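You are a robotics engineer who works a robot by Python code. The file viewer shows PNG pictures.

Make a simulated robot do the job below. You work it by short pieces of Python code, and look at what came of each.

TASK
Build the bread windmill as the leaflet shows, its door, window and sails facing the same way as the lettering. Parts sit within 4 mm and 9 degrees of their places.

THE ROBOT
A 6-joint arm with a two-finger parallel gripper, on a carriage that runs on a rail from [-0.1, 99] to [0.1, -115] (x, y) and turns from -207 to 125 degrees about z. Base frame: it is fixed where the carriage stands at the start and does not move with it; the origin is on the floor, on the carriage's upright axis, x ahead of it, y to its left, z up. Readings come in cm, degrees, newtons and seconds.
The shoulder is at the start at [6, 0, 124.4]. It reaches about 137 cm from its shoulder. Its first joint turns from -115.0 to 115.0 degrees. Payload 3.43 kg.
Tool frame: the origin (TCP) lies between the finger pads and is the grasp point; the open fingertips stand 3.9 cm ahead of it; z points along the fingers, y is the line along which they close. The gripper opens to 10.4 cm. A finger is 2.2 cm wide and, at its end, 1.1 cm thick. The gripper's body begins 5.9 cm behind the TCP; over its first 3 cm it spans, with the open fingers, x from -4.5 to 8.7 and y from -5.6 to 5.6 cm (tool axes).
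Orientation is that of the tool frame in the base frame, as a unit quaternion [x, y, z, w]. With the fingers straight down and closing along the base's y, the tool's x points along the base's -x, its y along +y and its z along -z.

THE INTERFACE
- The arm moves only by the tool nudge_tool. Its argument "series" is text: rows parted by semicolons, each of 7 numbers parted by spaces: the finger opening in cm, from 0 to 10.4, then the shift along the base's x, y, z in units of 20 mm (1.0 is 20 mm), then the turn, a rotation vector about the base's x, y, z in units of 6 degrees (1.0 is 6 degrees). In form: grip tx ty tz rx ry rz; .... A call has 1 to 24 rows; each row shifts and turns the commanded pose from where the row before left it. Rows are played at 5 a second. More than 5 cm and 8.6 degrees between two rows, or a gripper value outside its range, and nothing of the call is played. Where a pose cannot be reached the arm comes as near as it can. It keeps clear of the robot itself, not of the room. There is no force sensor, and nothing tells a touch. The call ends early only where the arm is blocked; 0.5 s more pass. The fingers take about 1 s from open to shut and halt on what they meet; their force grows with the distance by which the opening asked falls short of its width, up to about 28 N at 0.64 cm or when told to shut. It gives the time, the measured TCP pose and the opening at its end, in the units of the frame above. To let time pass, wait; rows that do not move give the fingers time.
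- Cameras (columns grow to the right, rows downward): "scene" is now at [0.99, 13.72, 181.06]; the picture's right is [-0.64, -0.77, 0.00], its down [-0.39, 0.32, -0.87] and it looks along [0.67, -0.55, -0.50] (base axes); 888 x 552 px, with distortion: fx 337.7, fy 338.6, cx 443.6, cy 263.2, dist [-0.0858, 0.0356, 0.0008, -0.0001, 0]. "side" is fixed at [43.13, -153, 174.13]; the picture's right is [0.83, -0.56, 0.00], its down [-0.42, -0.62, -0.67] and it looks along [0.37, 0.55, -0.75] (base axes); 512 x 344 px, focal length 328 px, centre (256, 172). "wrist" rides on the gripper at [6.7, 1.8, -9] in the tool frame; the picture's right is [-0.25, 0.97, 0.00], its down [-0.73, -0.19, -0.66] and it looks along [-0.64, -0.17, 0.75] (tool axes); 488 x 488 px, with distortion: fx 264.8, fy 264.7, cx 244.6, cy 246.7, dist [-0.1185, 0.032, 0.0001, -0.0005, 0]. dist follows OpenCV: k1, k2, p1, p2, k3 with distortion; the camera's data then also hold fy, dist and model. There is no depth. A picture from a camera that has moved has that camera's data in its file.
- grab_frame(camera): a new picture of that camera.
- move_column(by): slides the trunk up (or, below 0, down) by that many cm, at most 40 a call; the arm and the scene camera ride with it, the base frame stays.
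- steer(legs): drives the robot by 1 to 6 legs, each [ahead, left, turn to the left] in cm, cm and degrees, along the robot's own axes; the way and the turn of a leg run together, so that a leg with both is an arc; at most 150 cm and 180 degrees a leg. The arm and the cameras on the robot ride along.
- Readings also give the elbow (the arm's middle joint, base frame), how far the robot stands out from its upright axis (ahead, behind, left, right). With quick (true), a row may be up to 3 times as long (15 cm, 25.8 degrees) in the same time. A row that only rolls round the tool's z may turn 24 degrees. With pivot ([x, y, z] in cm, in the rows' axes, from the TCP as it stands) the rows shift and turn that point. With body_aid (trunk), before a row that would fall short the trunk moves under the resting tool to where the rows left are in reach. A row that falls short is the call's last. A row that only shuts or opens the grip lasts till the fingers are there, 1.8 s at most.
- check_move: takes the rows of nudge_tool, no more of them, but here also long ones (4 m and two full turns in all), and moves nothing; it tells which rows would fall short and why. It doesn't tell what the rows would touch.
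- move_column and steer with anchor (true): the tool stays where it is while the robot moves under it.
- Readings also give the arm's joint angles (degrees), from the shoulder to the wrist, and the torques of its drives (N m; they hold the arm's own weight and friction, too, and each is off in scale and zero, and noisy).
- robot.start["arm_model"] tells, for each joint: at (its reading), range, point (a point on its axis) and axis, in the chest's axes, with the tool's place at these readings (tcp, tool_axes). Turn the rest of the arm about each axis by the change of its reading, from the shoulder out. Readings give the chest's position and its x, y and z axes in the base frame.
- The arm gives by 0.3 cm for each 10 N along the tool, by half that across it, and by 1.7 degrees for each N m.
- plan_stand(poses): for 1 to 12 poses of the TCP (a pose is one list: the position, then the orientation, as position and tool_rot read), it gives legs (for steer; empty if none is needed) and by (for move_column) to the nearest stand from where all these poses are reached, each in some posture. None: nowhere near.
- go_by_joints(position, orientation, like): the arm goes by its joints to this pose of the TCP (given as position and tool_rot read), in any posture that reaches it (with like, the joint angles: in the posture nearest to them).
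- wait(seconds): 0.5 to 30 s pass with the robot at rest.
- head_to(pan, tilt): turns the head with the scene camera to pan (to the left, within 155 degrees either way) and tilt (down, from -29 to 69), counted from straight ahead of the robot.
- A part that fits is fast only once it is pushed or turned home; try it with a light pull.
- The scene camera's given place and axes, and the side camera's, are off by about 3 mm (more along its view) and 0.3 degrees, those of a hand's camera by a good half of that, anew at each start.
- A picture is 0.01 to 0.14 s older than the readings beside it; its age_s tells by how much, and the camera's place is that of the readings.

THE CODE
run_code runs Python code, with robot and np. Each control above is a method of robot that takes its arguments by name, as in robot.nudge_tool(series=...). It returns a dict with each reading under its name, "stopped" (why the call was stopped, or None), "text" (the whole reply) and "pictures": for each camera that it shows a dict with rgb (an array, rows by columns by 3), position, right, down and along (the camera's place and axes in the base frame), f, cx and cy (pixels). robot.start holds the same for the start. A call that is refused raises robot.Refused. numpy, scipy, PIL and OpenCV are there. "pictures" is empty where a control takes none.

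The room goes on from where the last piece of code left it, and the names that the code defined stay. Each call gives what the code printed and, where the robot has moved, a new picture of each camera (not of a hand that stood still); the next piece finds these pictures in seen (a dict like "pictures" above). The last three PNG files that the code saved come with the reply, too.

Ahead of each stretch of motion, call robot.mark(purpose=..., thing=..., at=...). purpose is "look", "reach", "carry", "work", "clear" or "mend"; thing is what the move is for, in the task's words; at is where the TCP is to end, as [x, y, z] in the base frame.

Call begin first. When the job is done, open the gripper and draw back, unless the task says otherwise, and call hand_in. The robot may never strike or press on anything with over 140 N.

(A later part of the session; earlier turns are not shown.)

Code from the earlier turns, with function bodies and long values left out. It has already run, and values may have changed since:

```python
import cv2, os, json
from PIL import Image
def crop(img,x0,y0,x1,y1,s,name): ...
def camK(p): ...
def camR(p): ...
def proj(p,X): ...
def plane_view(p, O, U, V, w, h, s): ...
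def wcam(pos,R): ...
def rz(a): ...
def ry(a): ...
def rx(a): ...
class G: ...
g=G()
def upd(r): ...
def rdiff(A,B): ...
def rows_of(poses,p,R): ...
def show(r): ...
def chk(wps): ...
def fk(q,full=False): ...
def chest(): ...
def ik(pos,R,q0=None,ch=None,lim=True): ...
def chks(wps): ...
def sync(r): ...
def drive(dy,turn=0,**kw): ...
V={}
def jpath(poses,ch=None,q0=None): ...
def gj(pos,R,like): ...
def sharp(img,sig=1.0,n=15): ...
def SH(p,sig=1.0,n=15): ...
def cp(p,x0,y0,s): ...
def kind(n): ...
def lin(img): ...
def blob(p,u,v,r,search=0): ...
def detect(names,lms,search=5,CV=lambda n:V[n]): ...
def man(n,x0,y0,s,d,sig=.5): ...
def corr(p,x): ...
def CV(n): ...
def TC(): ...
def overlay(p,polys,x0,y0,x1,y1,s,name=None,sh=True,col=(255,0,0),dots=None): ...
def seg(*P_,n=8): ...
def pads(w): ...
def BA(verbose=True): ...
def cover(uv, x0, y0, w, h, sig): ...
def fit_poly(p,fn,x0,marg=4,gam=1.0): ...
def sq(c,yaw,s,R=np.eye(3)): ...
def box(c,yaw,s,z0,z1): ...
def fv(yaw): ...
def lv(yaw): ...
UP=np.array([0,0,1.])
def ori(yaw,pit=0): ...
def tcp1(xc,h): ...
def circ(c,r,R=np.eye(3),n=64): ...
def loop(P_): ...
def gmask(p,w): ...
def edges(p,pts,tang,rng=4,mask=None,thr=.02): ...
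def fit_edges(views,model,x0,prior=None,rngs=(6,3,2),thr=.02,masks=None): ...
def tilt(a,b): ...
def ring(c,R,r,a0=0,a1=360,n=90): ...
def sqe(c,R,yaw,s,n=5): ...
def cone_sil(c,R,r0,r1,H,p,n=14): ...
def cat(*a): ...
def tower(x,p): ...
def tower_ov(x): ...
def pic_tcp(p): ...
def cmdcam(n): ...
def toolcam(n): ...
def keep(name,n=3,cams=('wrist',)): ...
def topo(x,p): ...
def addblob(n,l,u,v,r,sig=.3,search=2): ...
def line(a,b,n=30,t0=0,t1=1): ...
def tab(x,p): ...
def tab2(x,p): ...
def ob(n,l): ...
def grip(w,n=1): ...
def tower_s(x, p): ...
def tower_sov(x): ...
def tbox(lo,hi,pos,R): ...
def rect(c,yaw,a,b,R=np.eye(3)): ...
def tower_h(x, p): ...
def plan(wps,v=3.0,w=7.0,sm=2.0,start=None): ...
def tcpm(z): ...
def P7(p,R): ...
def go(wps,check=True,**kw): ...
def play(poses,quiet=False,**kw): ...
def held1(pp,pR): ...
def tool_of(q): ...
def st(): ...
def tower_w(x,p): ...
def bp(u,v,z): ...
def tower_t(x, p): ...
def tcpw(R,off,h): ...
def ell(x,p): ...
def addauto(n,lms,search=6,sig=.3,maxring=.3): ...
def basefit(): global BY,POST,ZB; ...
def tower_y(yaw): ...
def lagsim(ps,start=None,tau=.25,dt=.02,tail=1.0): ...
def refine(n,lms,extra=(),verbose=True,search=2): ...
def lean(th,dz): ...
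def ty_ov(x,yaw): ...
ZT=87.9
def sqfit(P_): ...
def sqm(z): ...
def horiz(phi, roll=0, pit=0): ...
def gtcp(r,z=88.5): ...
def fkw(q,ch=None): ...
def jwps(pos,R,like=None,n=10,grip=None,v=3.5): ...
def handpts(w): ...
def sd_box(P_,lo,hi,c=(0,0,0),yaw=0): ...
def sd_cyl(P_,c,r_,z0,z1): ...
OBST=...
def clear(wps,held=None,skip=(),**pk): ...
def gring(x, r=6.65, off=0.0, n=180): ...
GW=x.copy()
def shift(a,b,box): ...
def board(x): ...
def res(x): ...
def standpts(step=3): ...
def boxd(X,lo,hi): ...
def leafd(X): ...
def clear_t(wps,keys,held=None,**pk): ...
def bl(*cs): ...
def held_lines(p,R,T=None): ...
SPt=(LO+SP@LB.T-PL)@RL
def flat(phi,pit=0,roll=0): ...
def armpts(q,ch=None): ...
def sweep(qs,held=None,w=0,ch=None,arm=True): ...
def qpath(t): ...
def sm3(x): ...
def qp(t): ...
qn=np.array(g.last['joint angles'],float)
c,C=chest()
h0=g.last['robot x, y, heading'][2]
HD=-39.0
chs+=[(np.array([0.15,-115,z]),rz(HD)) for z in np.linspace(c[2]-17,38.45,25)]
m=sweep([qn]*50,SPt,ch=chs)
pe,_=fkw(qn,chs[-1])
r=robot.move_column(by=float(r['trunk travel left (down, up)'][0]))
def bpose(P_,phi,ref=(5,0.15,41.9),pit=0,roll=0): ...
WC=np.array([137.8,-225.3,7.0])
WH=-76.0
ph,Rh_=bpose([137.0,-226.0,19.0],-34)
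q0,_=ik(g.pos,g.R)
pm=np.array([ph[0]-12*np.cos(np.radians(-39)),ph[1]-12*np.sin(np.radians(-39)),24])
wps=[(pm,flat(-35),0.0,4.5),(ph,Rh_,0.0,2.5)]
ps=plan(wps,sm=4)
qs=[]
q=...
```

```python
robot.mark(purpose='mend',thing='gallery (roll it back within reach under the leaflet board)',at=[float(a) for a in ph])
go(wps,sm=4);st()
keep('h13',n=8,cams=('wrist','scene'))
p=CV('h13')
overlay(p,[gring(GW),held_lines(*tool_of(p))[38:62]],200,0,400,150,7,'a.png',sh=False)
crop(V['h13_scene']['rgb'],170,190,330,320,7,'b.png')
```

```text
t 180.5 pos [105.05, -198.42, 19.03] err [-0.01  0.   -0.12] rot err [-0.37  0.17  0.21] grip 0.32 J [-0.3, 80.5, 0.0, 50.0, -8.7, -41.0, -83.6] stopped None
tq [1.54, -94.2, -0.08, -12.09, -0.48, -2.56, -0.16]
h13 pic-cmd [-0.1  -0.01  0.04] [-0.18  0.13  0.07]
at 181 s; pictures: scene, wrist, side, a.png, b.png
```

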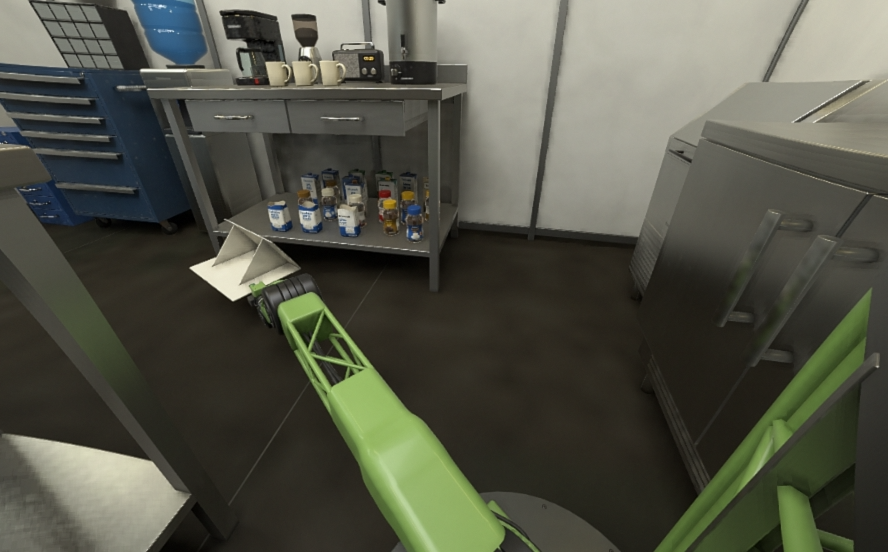

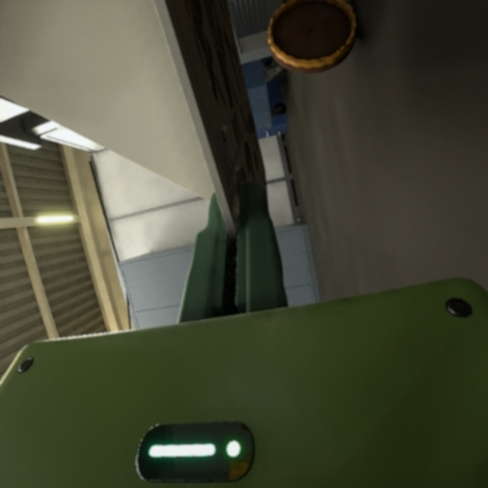

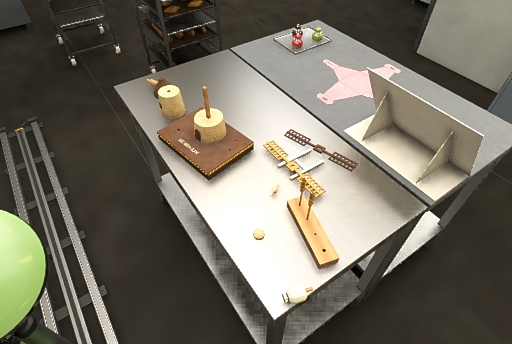

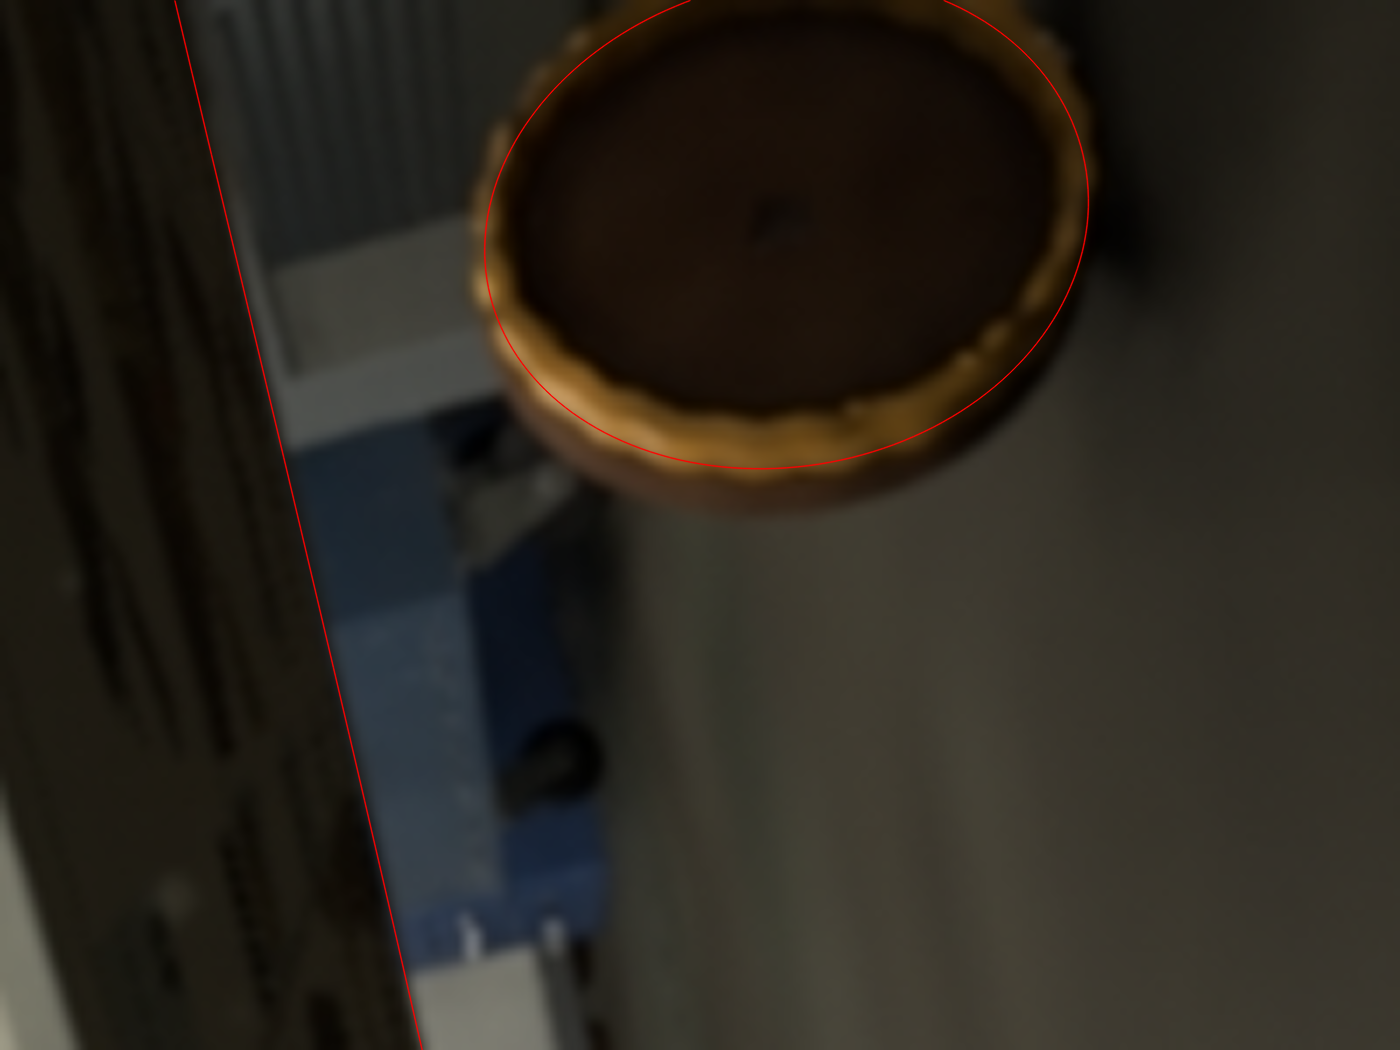

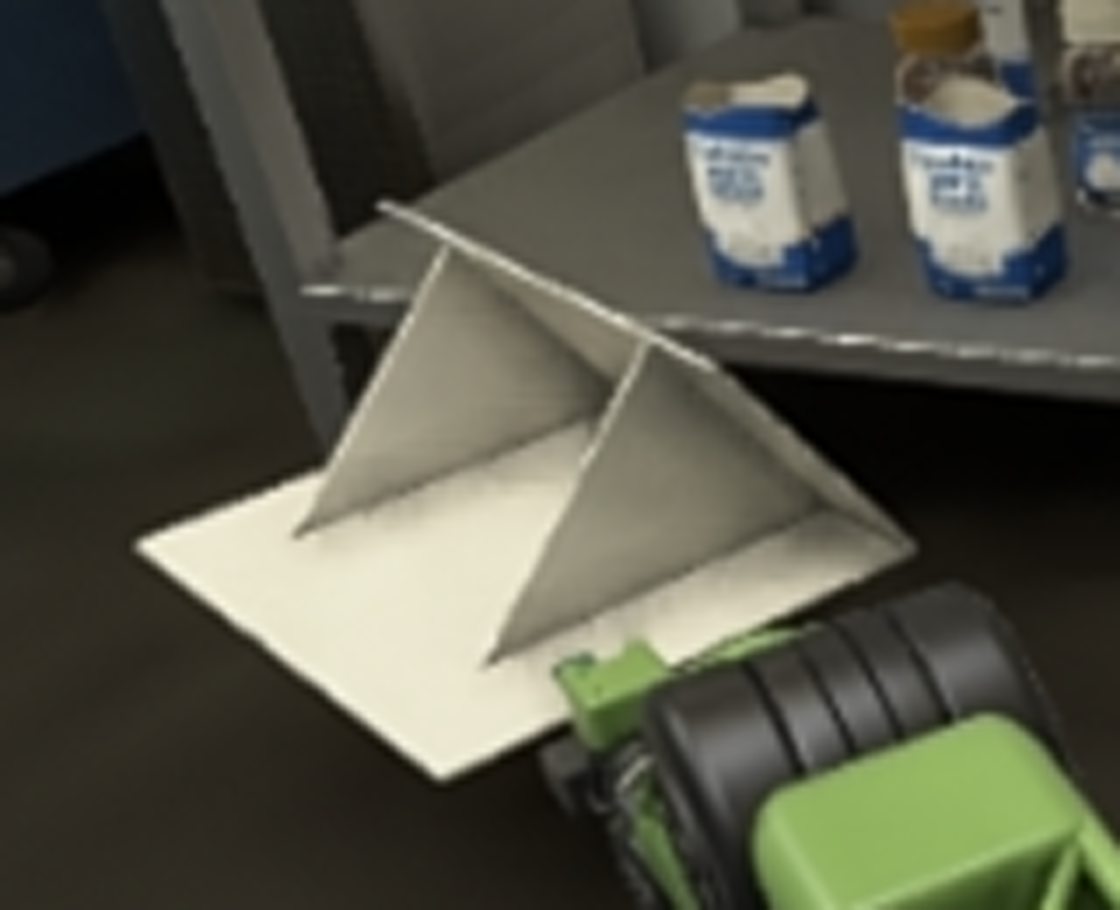

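```python
def chrom(rgb):
    a=cv2.GaussianBlur(rgb.astype(np.float32),(0,0),.6)+2
    s=a.sum(2);return np.dstack([(a[...,0]-a[...,2])/s,(a[...,1]-a[...,2])/s,(a[...,0]-a[...,1])/s])
c_=chrom(V['h13']['rgb'])[0:90,255:375]
ims=[np.clip((c_[...,i]+.05)*sc,0,255).astype(np.uint8) for i,sc in enumerate((450,800,800))]
gm=(255*(V['h13']['rgb'][0:90,255:375]/255.)**.45).astype(np.uint8)
im=np.vstack([np.hstack([gm,np.dstack([ims[0]]*3)]),np.hstack([np.dstack([ims[1]]*3),np.dstack([ims[2]]*3)])])
Image.fromarray(cv2.resize(im,None,fx=6,fy=6,interpolation=cv2.INTER_CUBIC)).save('a.png')
```

```text
at 181 s; pictures: a.png
```

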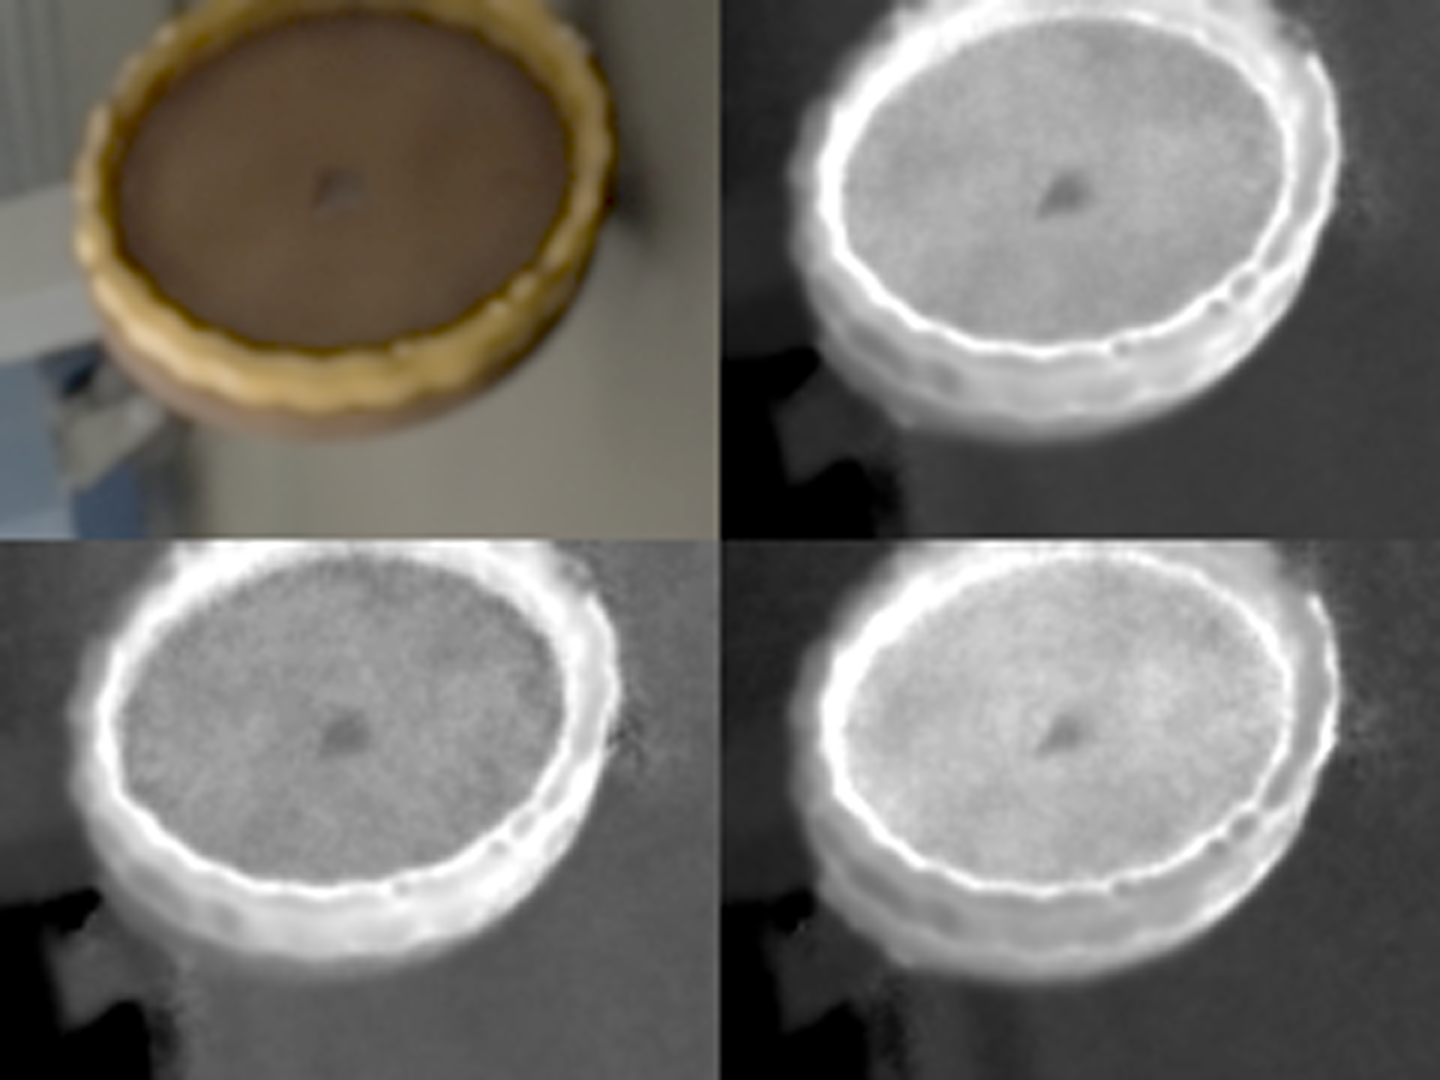

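```python
GD=dict(Rd=6.95,Ro=6.95,Ri=6.2,H=1.75,T=1.2)
def gal_edges(c,R,p,d=None,n=72,hole=None,which='ABCDE'):
    # c: centre of the underside, R[:,2]: rim side.  fixed point count; invisible points are pushed far away
    d=d or GD;a=np.linspace(0,2*np.pi,n,endpoint=False);e=np.c_[np.cos(a),np.sin(a),0*a];t=np.c_[-np.sin(a),np.cos(a),0*a]
    P_=[];T_=[];vis=[]
    o=R.T@(np.array(p['position'])-c)
    for k,r,h in (('A',d['Rd'],0),('B',d['Ro'],d['H']),('C',d['Ri'],d['H']),('D',d['Ri'],d['T']),('E',d['Rd'],d['T'])):
        if k not in which: continue
        X=e*r+[0,0,h];v=o-X;v/=np.linalg.norm(v,axis=1)[:,None];s=(v*e).sum(1)
        ok={'A':s>.2,'B':s<0.0,'C':s>0.0,'D':s<-.25,'E':s>.45}[k]
        P_.append(X);T_.append(t);vis.append(ok)
    return c+np.vstack(P_)@R.T,np.vstack(T_)@R.T,np.concatenate(vis)
def enh(p,gam=.6):
    q=dict(p);q['rgb']=(255*(p['rgb']/255.)**gam).astype(np.uint8);return q
def fit_gal(views,posef,x0,prior=None,rngs=(3,2,1.5),thr=.01,masks=None,df=None,which='ABCDE'):
    x=np.array(x0,float)
    for rg in rngs:
        vis=[gal_edges(*posef(x,k),p,df(x) if df else None,which=which)[2] for k,p in enumerate(views)]
        def model(y,p):
            k=[i for i,q in enumerate(views) if q is p][0]
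            P_,T_,_=gal_edges(*posef(y,k),p,df(y) if df else None,which=which);return P_[vis[k]],T_[vis[k]]
        x,sd,n_,md=fit_edges(views,model,x,prior,(rg,),thr,masks)
    return x,sd,n_,md
def draw_gal(p,c,R,box,s,d=None):
    P_,_,v=gal_edges(c,R,p,d);return overlay(p,[q[None] for q in P_[v]],*box,s,sh=False)
vs=[CV('g1'),CV('g2')]
mk=[np.zeros((488,488),bool) for _ in vs]
mk[0][183:,150:225]=1;mk[1][178:,170:]=1
df=lambda x:dict(Rd=x[2],Ro=x[3],Ri=x[4],H=x[5],T=1.2)
pf=lambda x,k:(np.array([x[0]+k*x[6],x[1]+k*x[7],ZT]),np.eye(3))
x,sd,n_,md=fit_gal(vs,pf,[111.8,-121.0,6.9,6.9,6.2,1.7,0,0],masks=mk,df=df,rngs=(4,3,2,2));print(np.round(x,2),np.round(sd,2),n_,md)
Image.fromarray(np.hstack([draw_gal(vs[0],*pf(x,0),(40,55,270,300),3,df(x)),draw_gal(vs[1],*pf(x,1),(5,60,265,305),3,df(x))])).save('a.png')
```

```text
[ 111.74 -120.94    7.11    6.8     6.09    2.07    0.06   -0.01] [0.01 0.01 0.02 0.01 0.01 0.02 0.01 0.01] 140 0.2393727299012485
at 181 s; pictures: a.png
```

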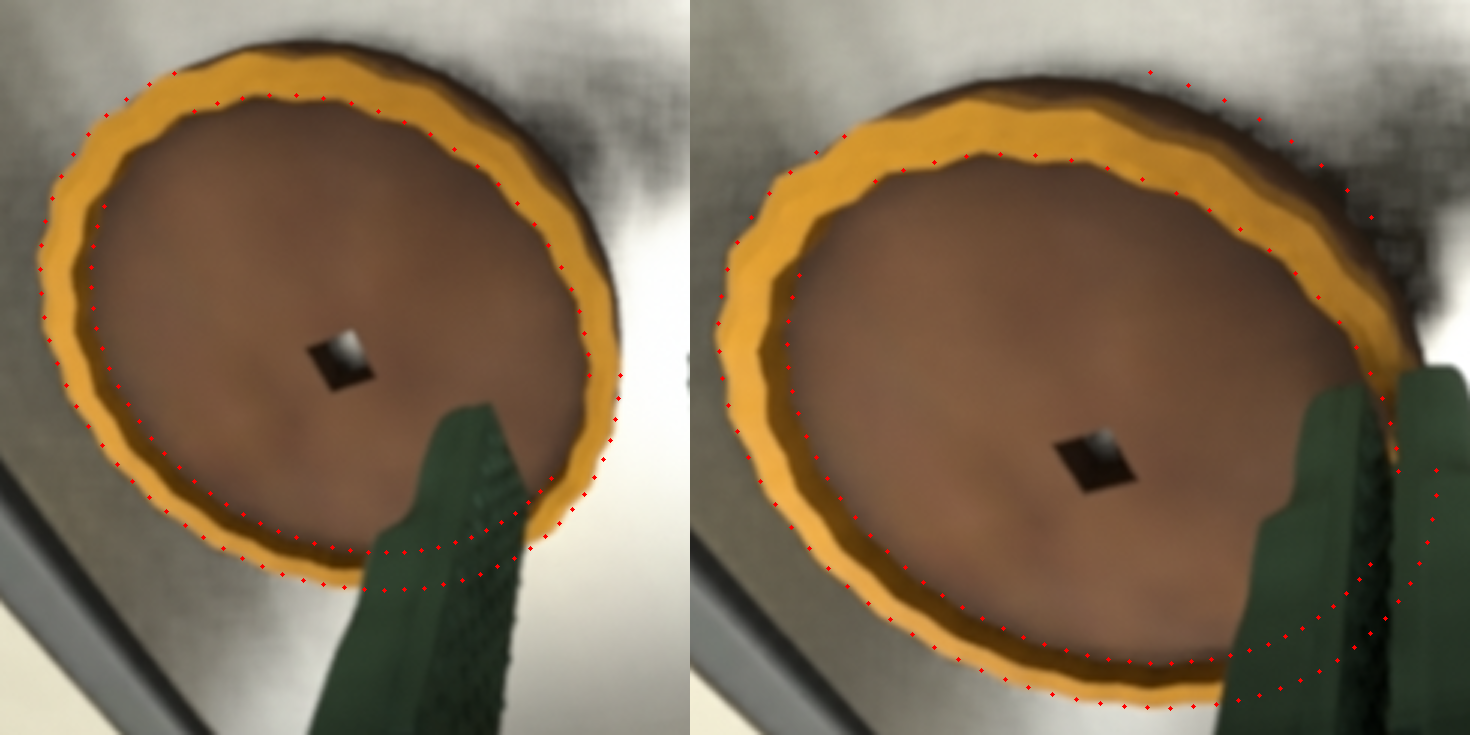

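```python
GD=dict(Rd=6.95,Ro=6.8,Ri=6.09,H=2.07,T=1.2)
def wheel_pose(x):
    # x: mid-plane centre x,y,z, heading of plane, lean (deg, + = top toward rim side)
    h=np.radians(x[3]);t=np.array([np.cos(h),np.sin(h),0]);n=np.array([np.sin(h),-np.cos(h),0]);l=np.radians(x[4])
    n2=n*np.cos(l)-UP*np.sin(l);R=np.array([t,np.cross(n2,t),n2]).T
    return np.array(x[:3])-.6*n2,R
p=enh(CV('h13'))
x,sd,n_,md=fit_gal([p],lambda x,k:wheel_pose(x),[137.6,-225.4,6.95,-76,0],prior=[3,3,.3,10,5],rngs=(4,3,2,2));print(np.round(x,2),np.round(sd,2),n_,md)
a=draw_gal(p,*wheel_pose(x),(255,0,375,90),8)
x2,sd,n_,md=fit_gal([p],lambda x,k:wheel_pose(x),[*x[:2],6.95,x[3],0],prior=[3,3,.3,10,.01],rngs=(3,2,2));print(np.round(x2,2),np.round(sd,2),n_,md)
Image.fromarray(a).save('a.png')
# the earlier side view at the table edge, for the thickness
crop(sharp(V['g7']['rgb']),180,20,380,280,4,'b.png')
```

```text
[ 138.39 -225.97    6.97  -79.32    0.95] [0.12 0.08 0.04 0.42 0.35] 90 0.356584748393978
[ 138.54 -225.89    6.89  -77.21    0.  ] [0.14 0.09 0.03 0.48 0.01] 95 0.3803706241839478
at 181 s; pictures: a.png, b.png
```

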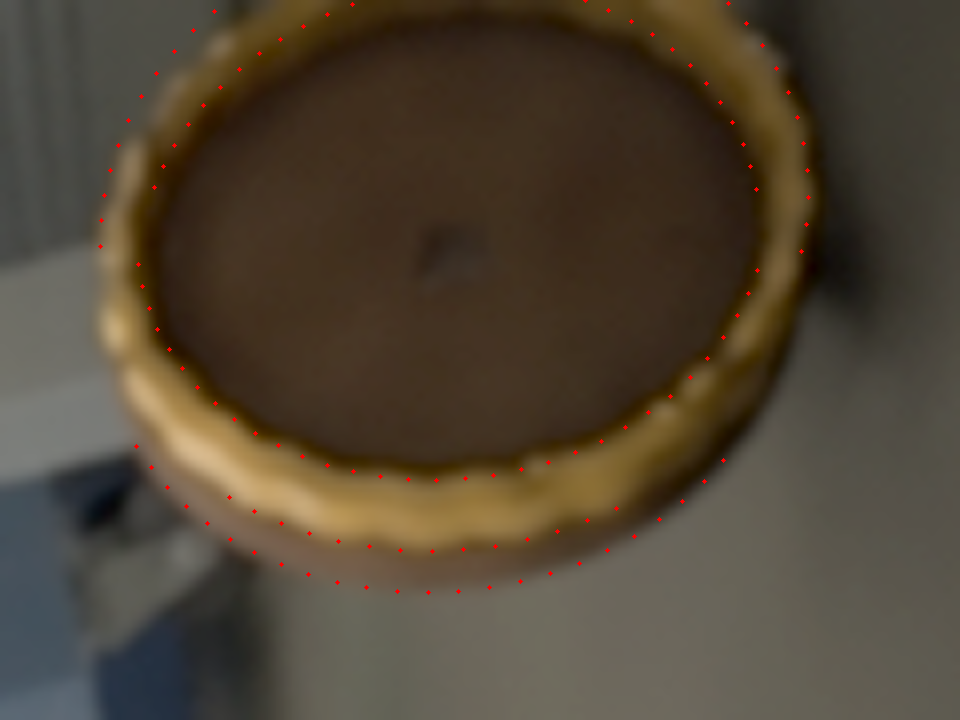

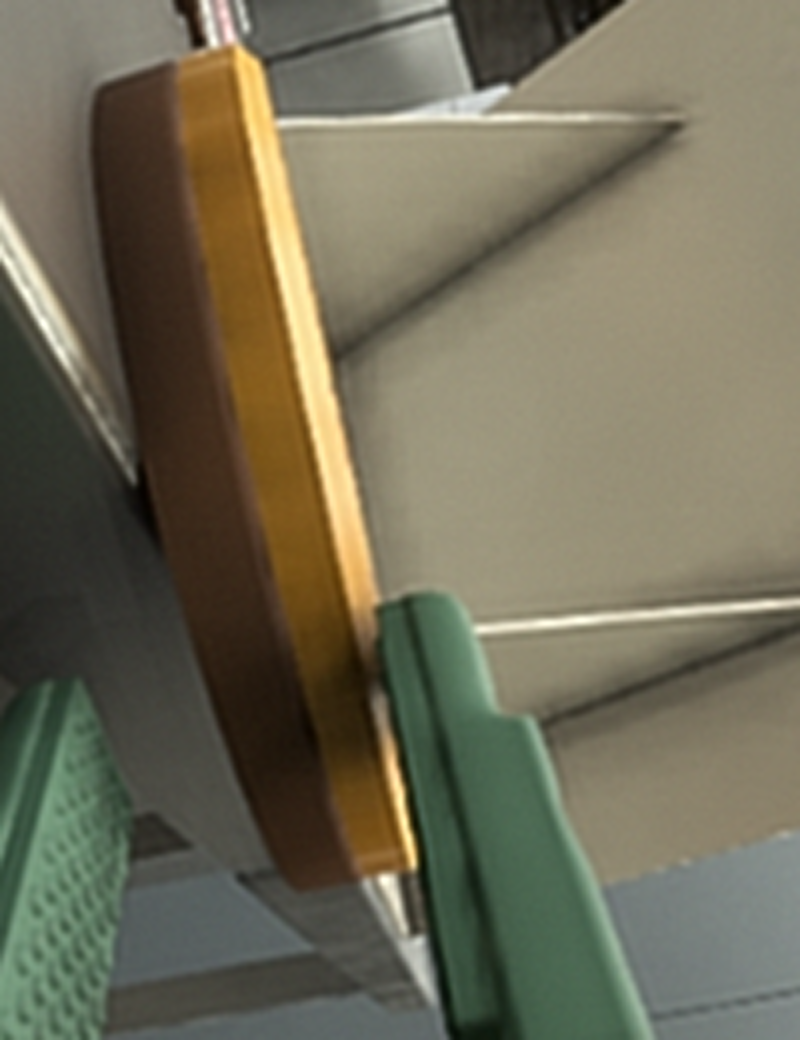

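```python
def rays(p,box,ss=3):
    x0,y0,x1,y1=box;K,D=camK(p)
    u,v=np.meshgrid(x0+(np.arange((x1-x0)*ss)+.5)/ss-.5,y0+(np.arange((y1-y0)*ss)+.5)/ss-.5)
    x=cv2.undistortPointsIter(np.dstack([u,v]).reshape(-1,1,2),K,D,None,None,(3,30,1e-7))[:,0]
    return (np.c_[x,np.ones(len(x))]@camR(p)).reshape(*u.shape,3).astype(np.float32)
def cast_gal(o,dirs,c,R,d=None):
    d=d or GD;o=(R.T@(o-c)).astype(np.float32);D=dirs@R.astype(np.float32)
    best=np.full(D.shape[:2],1e9,np.float32);cl=np.zeros(D.shape[:2],np.uint8)
    def put(t,ok,k):
        ok=ok&(t>0)&(t<best);best[ok]=t[ok];cl[ok]=k
    for h,r0,r1,k in ((d['H'],d['Ri'],d['Ro'],1),(d['T'],0,d['Rd'],2),(0,0,d['Rd'],5)):
        t=(h-o[2])/D[...,2];r=np.hypot(o[0]+t*D[...,0],o[1]+t*D[...,1]);put(t,(r>=r0)&(r<=r1),k)
    A=D[...,0]**2+D[...,1]**2;B=o[0]*D[...,0]+o[1]*D[...,1]
    for r,h0,h1,sg,k in ((d['Ri'],d['T'],d['H'],1,3),(d['Ro'],d['T'],d['H'],-1,4),(d['Rd'],0,d['T'],-1,6)):
        q=B*B-A*(o[0]**2+o[1]**2-r*r);t=(-B+sg*np.sqrt(np.maximum(q,0)))/A;h=o[2]+t*D[...,2];put(t,(q>0)&(h>=h0)&(h<=h1),k)
    return cl
def synth_fit(p,box,posef,x0,steps,prior,mask=None,sig=1.1,ss=3,show_=None,s=8,cast=cast_gal,ncl=7,it=8):
    X0,Y0,X1,Y1=box;dirs=rays(p,box,ss);o=np.array(p['position']);I=lin(p['rgb'])[Y0:Y1,X0:X1].astype(np.float32);Hh,Ww=I.shape[:2]
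    Wt=1/(cv2.GaussianBlur(I.mean(2),(0,0),2.5)+.004)
    def masks(x):
        cl=cast(o,dirs,*posef(x))
        return np.stack([cv2.GaussianBlur(cv2.resize((cl==k).astype(np.float32),(Ww,Hh),interpolation=cv2.INTER_AREA),(0,0),sig,borderType=cv2.BORDER_REPLICATE) for k in range(ncl)],-1)
    x=np.array(x0,float);prior=np.array(prior,float);steps=np.array(steps,float)
    for _ in range(it):
        M=masks(x);ok=cv2.dilate((M[...,0]<.9).astype(np.uint8),np.ones((7,7),np.uint8))>0
        if mask is not None: ok&=~mask[Y0:Y1,X0:X1]
        # smooth colour field of each class: local weighted least squares
        vv,uu=np.mgrid[0:Hh,0:Ww];nb=4
        cu=np.linspace(uu[ok].min(),uu[ok].max(),nb);cv_=np.linspace(vv[ok].min(),vv[ok].max(),nb)
        Bs=np.stack([np.exp(-.5*((uu-a)/(.6*(cu[1]-cu[0])))**2-.5*((vv-b)/(.6*(cv_[1]-cv_[0])))**2) for a in cu for b in cv_],-1);Bs/=Bs.sum(-1,keepdims=True)+1e-12
        w=Wt[ok];Bk=Bs[ok];Y=I[ok]
        def design(M): return (M[ok][:,:,None]*Bk[:,None,:]).reshape(ok.sum(),-1)
        A=design(M)*w[:,None];nB=Bk.shape[1];Lp=np.kron(np.eye(ncl),np.eye(nB)-1/nB)*np.median(w)*.3
        rw=np.ones(len(w))
        for j in range(2):
            Aw=A*rw[:,None];N=Aw.T@Aw+Lp.T@Lp+1e-3*np.eye(A.shape[1]);co=np.linalg.solve(N,Aw.T@(Y*(w*rw)[:,None]))
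            r=Y*w[:,None]-A@co;rn=np.linalg.norm(r,axis=1);rw=1/np.sqrt(1+(rn/(2*np.median(rn)))**2)
        J=[]
        for i in range(len(x)):
            if steps[i]==0: J.append(np.zeros(r.size));continue
            e=np.zeros(len(x));e[i]=steps[i];dI=((design(masks(x+e))-design(masks(x-e)))@co)*(w*rw)[:,None]/(2*steps[i])
            dI-=Aw@np.linalg.solve(N,Aw.T@dI);J.append(dI.ravel())
        J=np.array(J).T;sg=np.median(rn)*3
        Hs=J.T@J/sg**2+np.diag(1/prior**2);dx=np.linalg.solve(Hs,J.T@(r*rw[:,None]).ravel()/sg**2-(x-x0)/prior**2);x=x+dx
        if np.all(np.abs(dx)<.15*steps+1e-9): break
    sd=np.sqrt(np.diag(np.linalg.inv(Hs)))
    if show_:
        S=np.zeros_like(I);S[ok]=design(M)@co;f=lambda a:(255*np.clip(a/np.percentile(I[ok],99),0,1)**.4).astype(np.uint8)
        Image.fromarray(cv2.resize(np.hstack([f(I),f(S)]),None,fx=s,fy=s,interpolation=cv2.INTER_CUBIC)).save(show_)
    return x,sd,float(np.median(rn))
import time;t0=time.time()
p=CV('h13')
x,sd,md=synth_fit(p,(255,0,375,90),wheel_pose,[138.4,-225.9,6.95,-77,0],[.15,.15,.08,.7,.5],[3,3,.3,10,5],show_='a.png',s=6);print(np.round(x,2),np.round(sd,2),md,time.time()-t0)
x2,sd,md=synth_fit(p,(255,0,375,90),wheel_pose,[*x[:4],0],[.15,.15,.08,.7,0],[3,3,.3,10,.01]);print(np.round(x2,2),np.round(sd,2),md)
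```

```text
[ 138.   -225.45    7.13  -76.45   -0.66] [0.05 0.03 0.02 0.16 0.16] 0.17155878192475293 3.0078091621398926
[ 137.87 -225.38    7.18  -76.39    0.  ] [0.05 0.03 0.02 0.16 0.01] 0.17106485498902416
at 181 s; pictures: a.png
```

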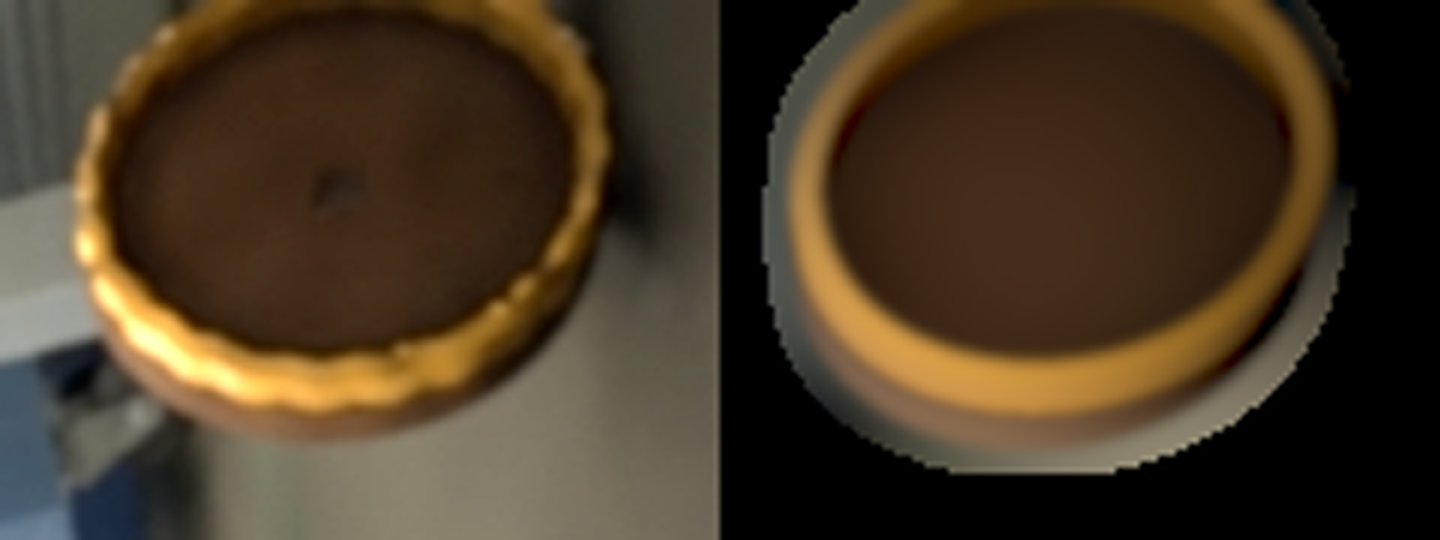

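```python
WC=np.array([137.9,-225.4,6.95]);WH=-76.4
tW=-fv(WH);REF=(6.5,0.15,42.2);PH=-31
S0=WC*[1,1,0]-6.2*tW
a1=bpose(S0+2.5*tW+[0,0,16.0],PH,REF);a2=bpose(S0+[0,0,15.0],PH,REF);a3=bpose(S0+[0,0,13.4],PH,REF)
wps=[(*a1,0.,1.5),(*a2,0.,1.0),(*a3,0.,.5)]
ps=plan(wps);qs=[];q=None
for p_,R_,_ in ps:
    q,e=ik(p_,R_,q);qs.append(q)
print(np.round(qs[-1]),e);sweep(qs,SPt)
go(wps);st()
keep('h14',n=8,cams=('wrist',))
p=CV('h14')
def wbox(p,c,pad=8):
    uv=proj(p,c+np.array([[a,b,d_] for a in(-1,1) for b in(-1,1) for d_ in(-1,1)])*0+gal_edges(np.zeros(3),wheel_pose([0,0,0,WH,0])[1],p)[0][:8]*0) if False else proj(p,gal_edges(*wheel_pose([*c,WH,0]),p)[0])
    return (int(max(uv[:,0].min()-pad,0)),int(max(uv[:,1].min()-pad,0)),int(min(uv[:,0].max()+pad,487)),int(min(uv[:,1].max()+pad,487)))
def boardmask():
    q=TC();m=np.zeros((488,488),np.uint8);e=proj(q,np.linspace([11.8,.3,43.3],[-17.5,.3,37.1],12))
    e=np.vstack([e,proj(q,np.linspace([-17.5,.3,37.1],[-10,.3,3],8))])
    cv2.fillPoly(m,[np.vstack([e,[[0,400],[0,-50]]]).round().astype(np.int32)],1);return (m>0)|gmask(None,.3)
BM=boardmask()
def fitw(name,c,h,lean=0,fix=False,s=6):
    p=CV(name);x,sd,md=synth_fit(p,wbox(p,c),wheel_pose,[*c,h,lean],[.15,.15,.08,.7,0 if fix else .5],[3,3,.4,10,.01 if fix else 5],mask=BM,sig=.85,show_='a.png',s=s)
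    print('wheel',np.round(x,2),np.round(sd,2),round(md,3));return x
xw=fitw('h14',WC,WH)
```

```text
[  2.  93.   0.  24. -23. -29. -70.] 3.5620332869778367e-08
{'coffee': (1.9, 6), 'floor': (5.6, 10), 'wheel': (-0.6, 10)}
t 183.1 pos [106.46, -204.09, 13.47] err [-0.07  0.03 -0.08] rot err [-0.41 -0.42 -0.03] grip 0.32 J [2.0, 93.5, 0.0, 23.0, -22.7, -29.0, -69.9] stopped None
tq [1.5, -91.63, -0.04, -13.71, -0.2, -2.01, -0.08]
h14 pic-cmd [ 0.02 -0.06  0.03] [-0.31 -0.21 -0.07]
wheel [ 137.91 -225.39    6.97  -75.11    0.5 ] [0.04 0.02 0.01 0.11 0.16] 0.064
at 183 s; pictures: scene, wrist, side, a.png
```

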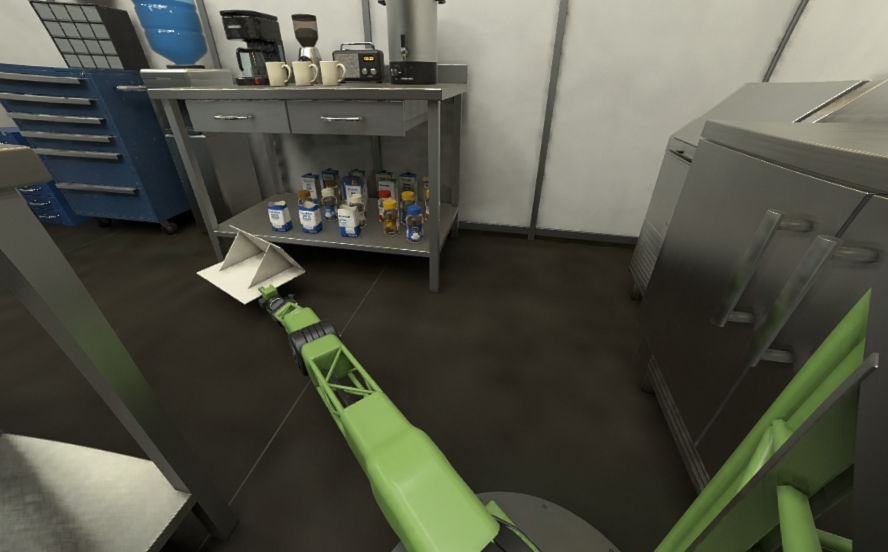

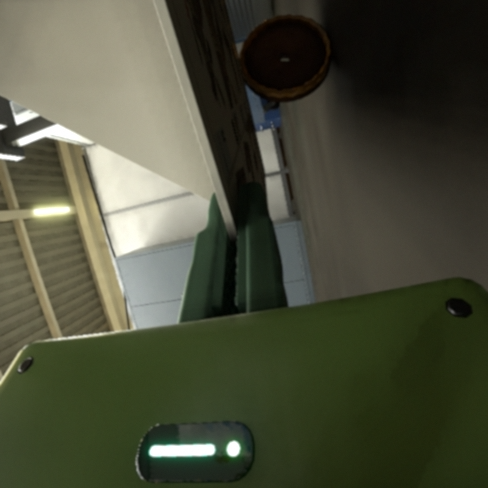

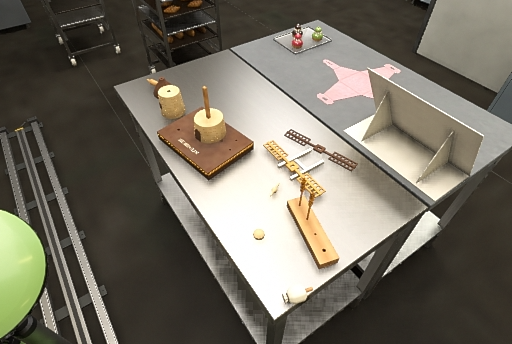

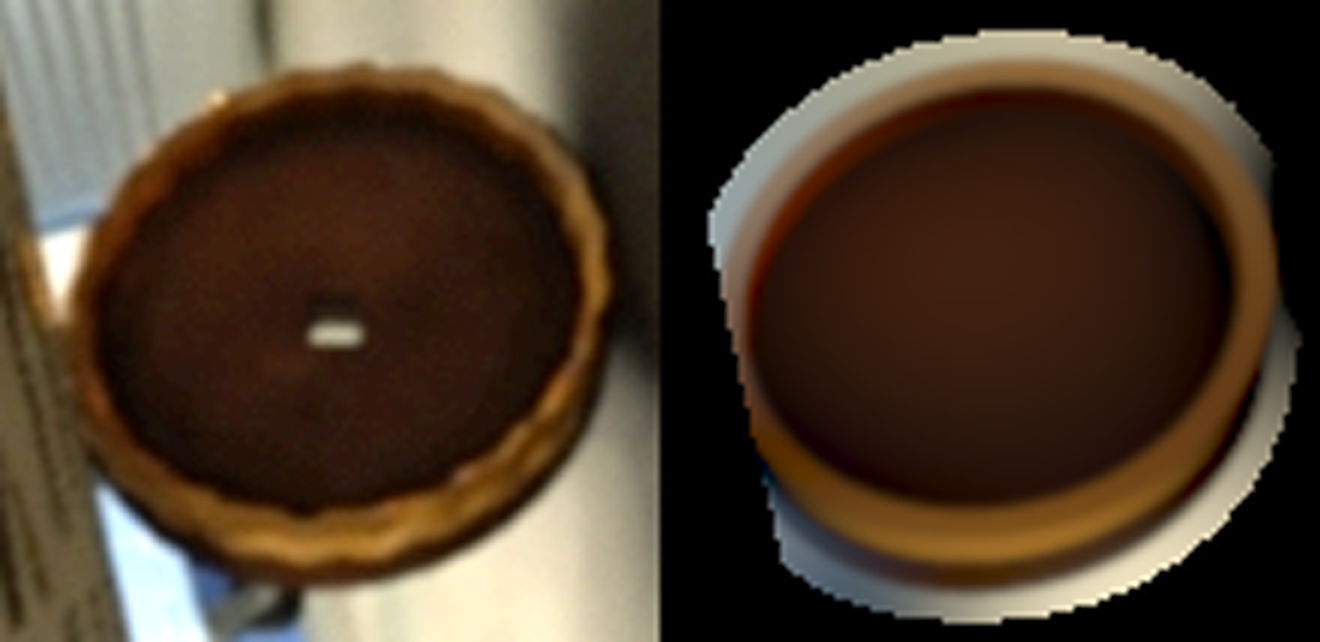

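```python
WH=-75.5;tW=-fv(WH)
go([(g.pos+tW*10.2+[0,0,-.15],None,0.,1.2)],sm=3);st()
keep('h15',n=8,cams=('wrist',))
xw=fitw('h15',WC+5.1*tW,WH)
```

```text
t 186.8 pos [103.98, -194.14, 13.34] err [ 0.    0.1  -0.06] rot err [-0.23 -0.41 -0.1 ] grip 0.32 J [-1.2, 81.7, 0.0, 55.7, -10.0, -48.3, -83.3] stopped None
tq [1.04, -87.65, 0.06, -10.06, -0.01, -1.2, -0.02]
h15 pic-cmd [0.16 0.16 0.17] [-0.14 -0.21 -0.01]
wheel [ 136.97 -220.86    7.02  -76.49   -1.67] [0.05 0.03 0.01 0.17 0.15] 0.088
at 187 s; pictures: scene, wrist, side, a.png
```

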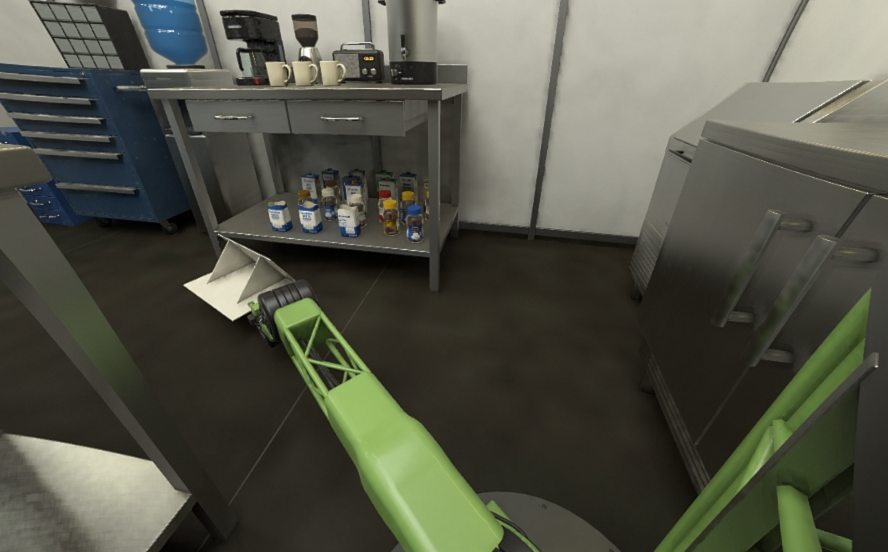

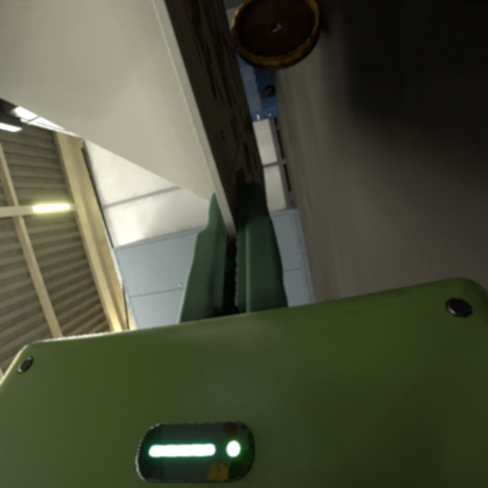

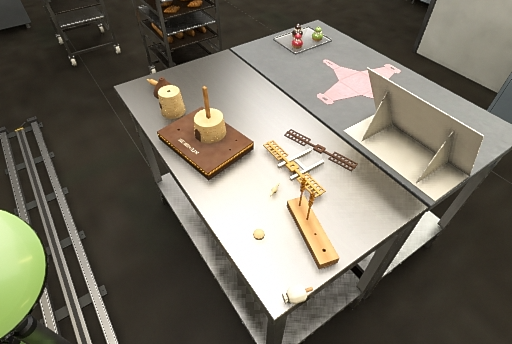

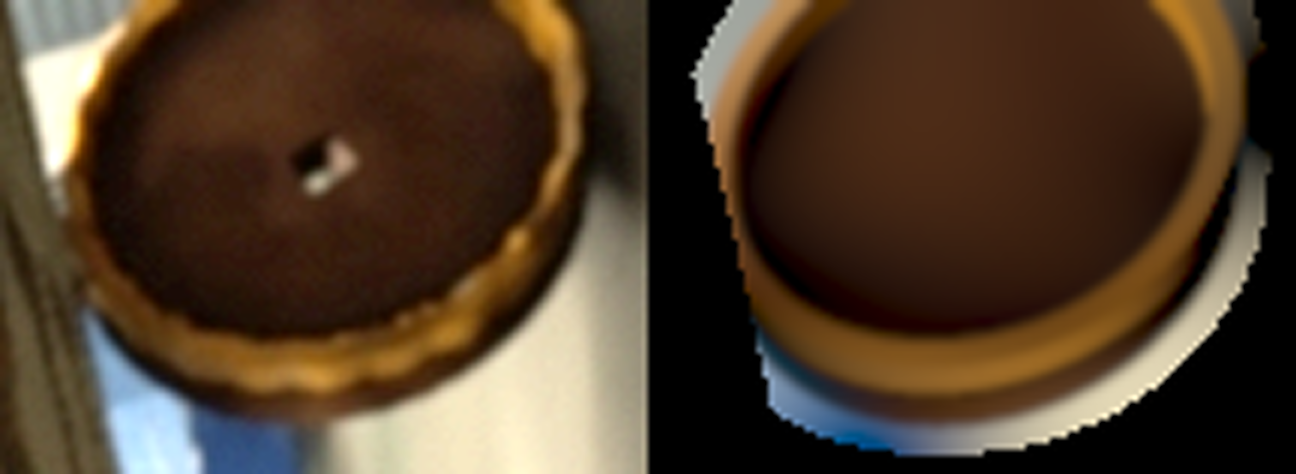

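```python
WC=np.array([*xw[:2],6.95])
S0=WC*[1,1,0]-10.3*tW
a2=bpose(S0+[0,0,15.3],PH,REF)
go([(g.pos+[0,0,1.0],None,0.,.4),(g.pos+[0,0,2.6],None,0.,1.0),(a2[0]+[0,0,.7]+2*tW,a2[1],0.,2.2),(*a2,0.,1.2)]);st()
keep('h16',n=8,cams=('wrist',))
xw=fitw('h16',WC,WH)
```

```text
t 189.6 pos [106.78, -203.47, 15.37] err [ 0.05  0.05 -0.08] rot err [0.36 0.67 0.22] grip 0.32 J [1.7, 90.3, 0.0, 28.1, -22.3, -29.6, -70.6] stopped None
tq [1.86, -101.82, 0.28, -13.16, -0.2, -2.26, -0.09]
h16 pic-cmd [0.26 0.07 0.12] [0.41 0.57 0.28]
wheel [ 137.3  -221.17    7.21  -75.81   -1.01] [0.04 0.02 0.01 0.13 0.14] 0.175
at 190 s; pictures: scene, wrist, side, a.png
```

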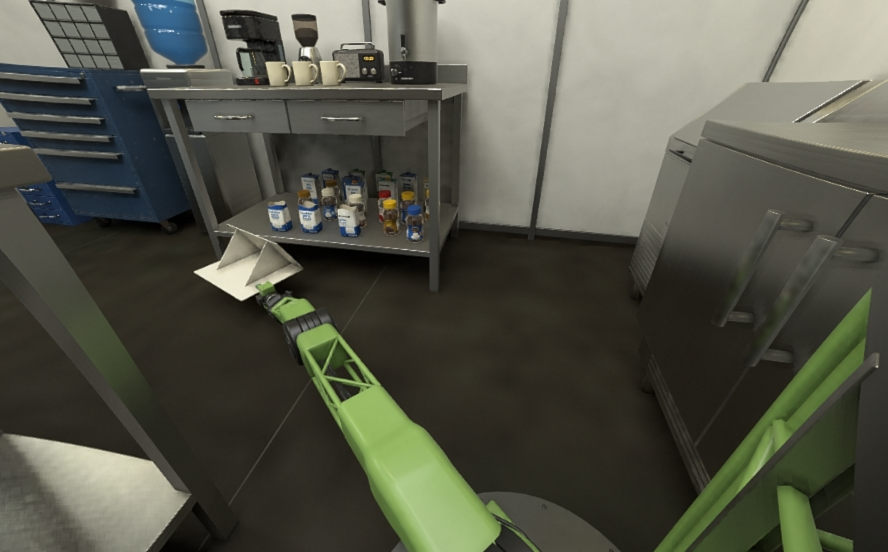

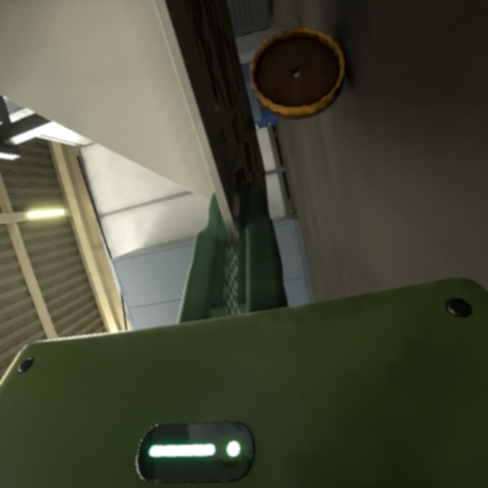

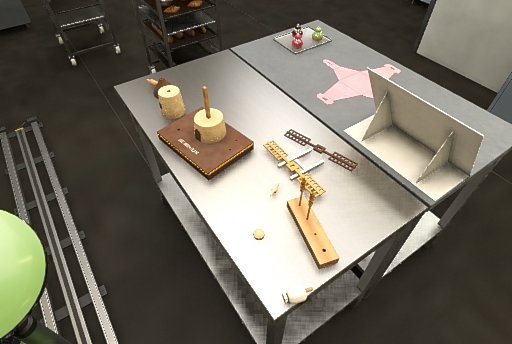

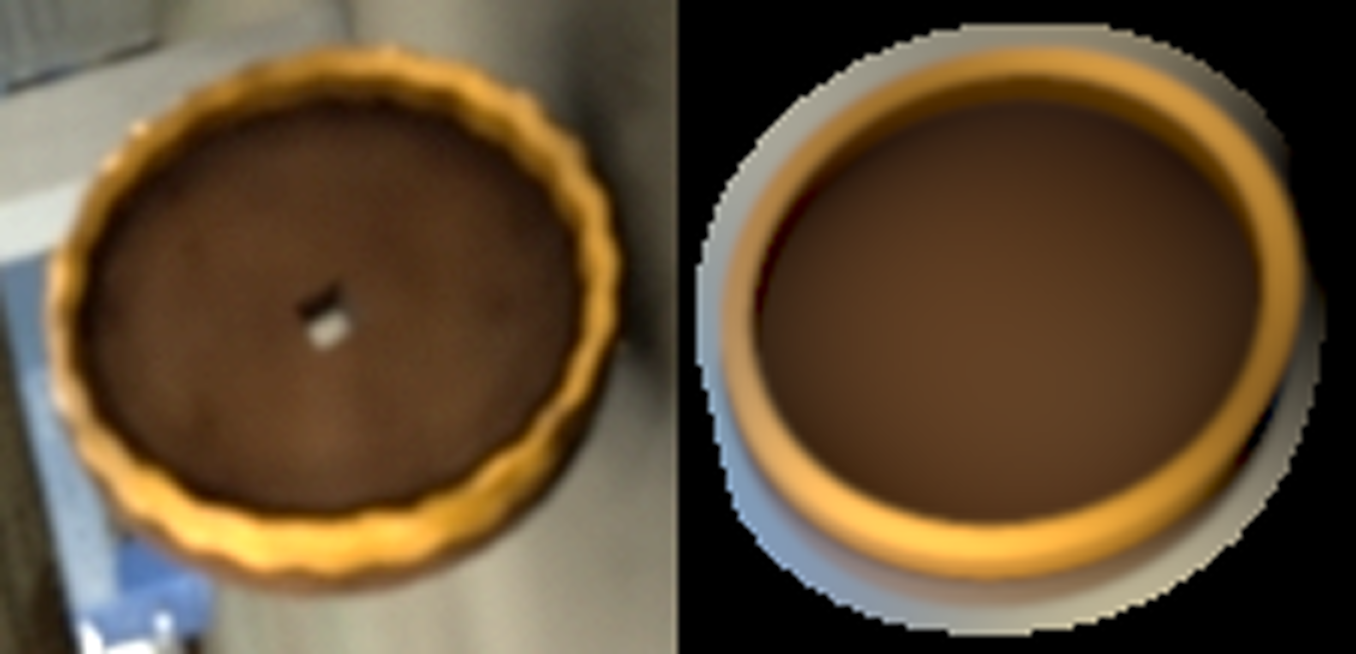

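```python
ims=[cv2.resize(enh(V[k],.6)['rgb'][90:330,0:300],None,fx=2.4,fy=2.4,interpolation=cv2.INTER_CUBIC) for k in('h10','h11','h15','h16')]
Image.fromarray(np.vstack([np.hstack(ims[:2]),np.hstack(ims[2:])])).save('a.png')
```

```text
at 190 s; pictures: a.png
```

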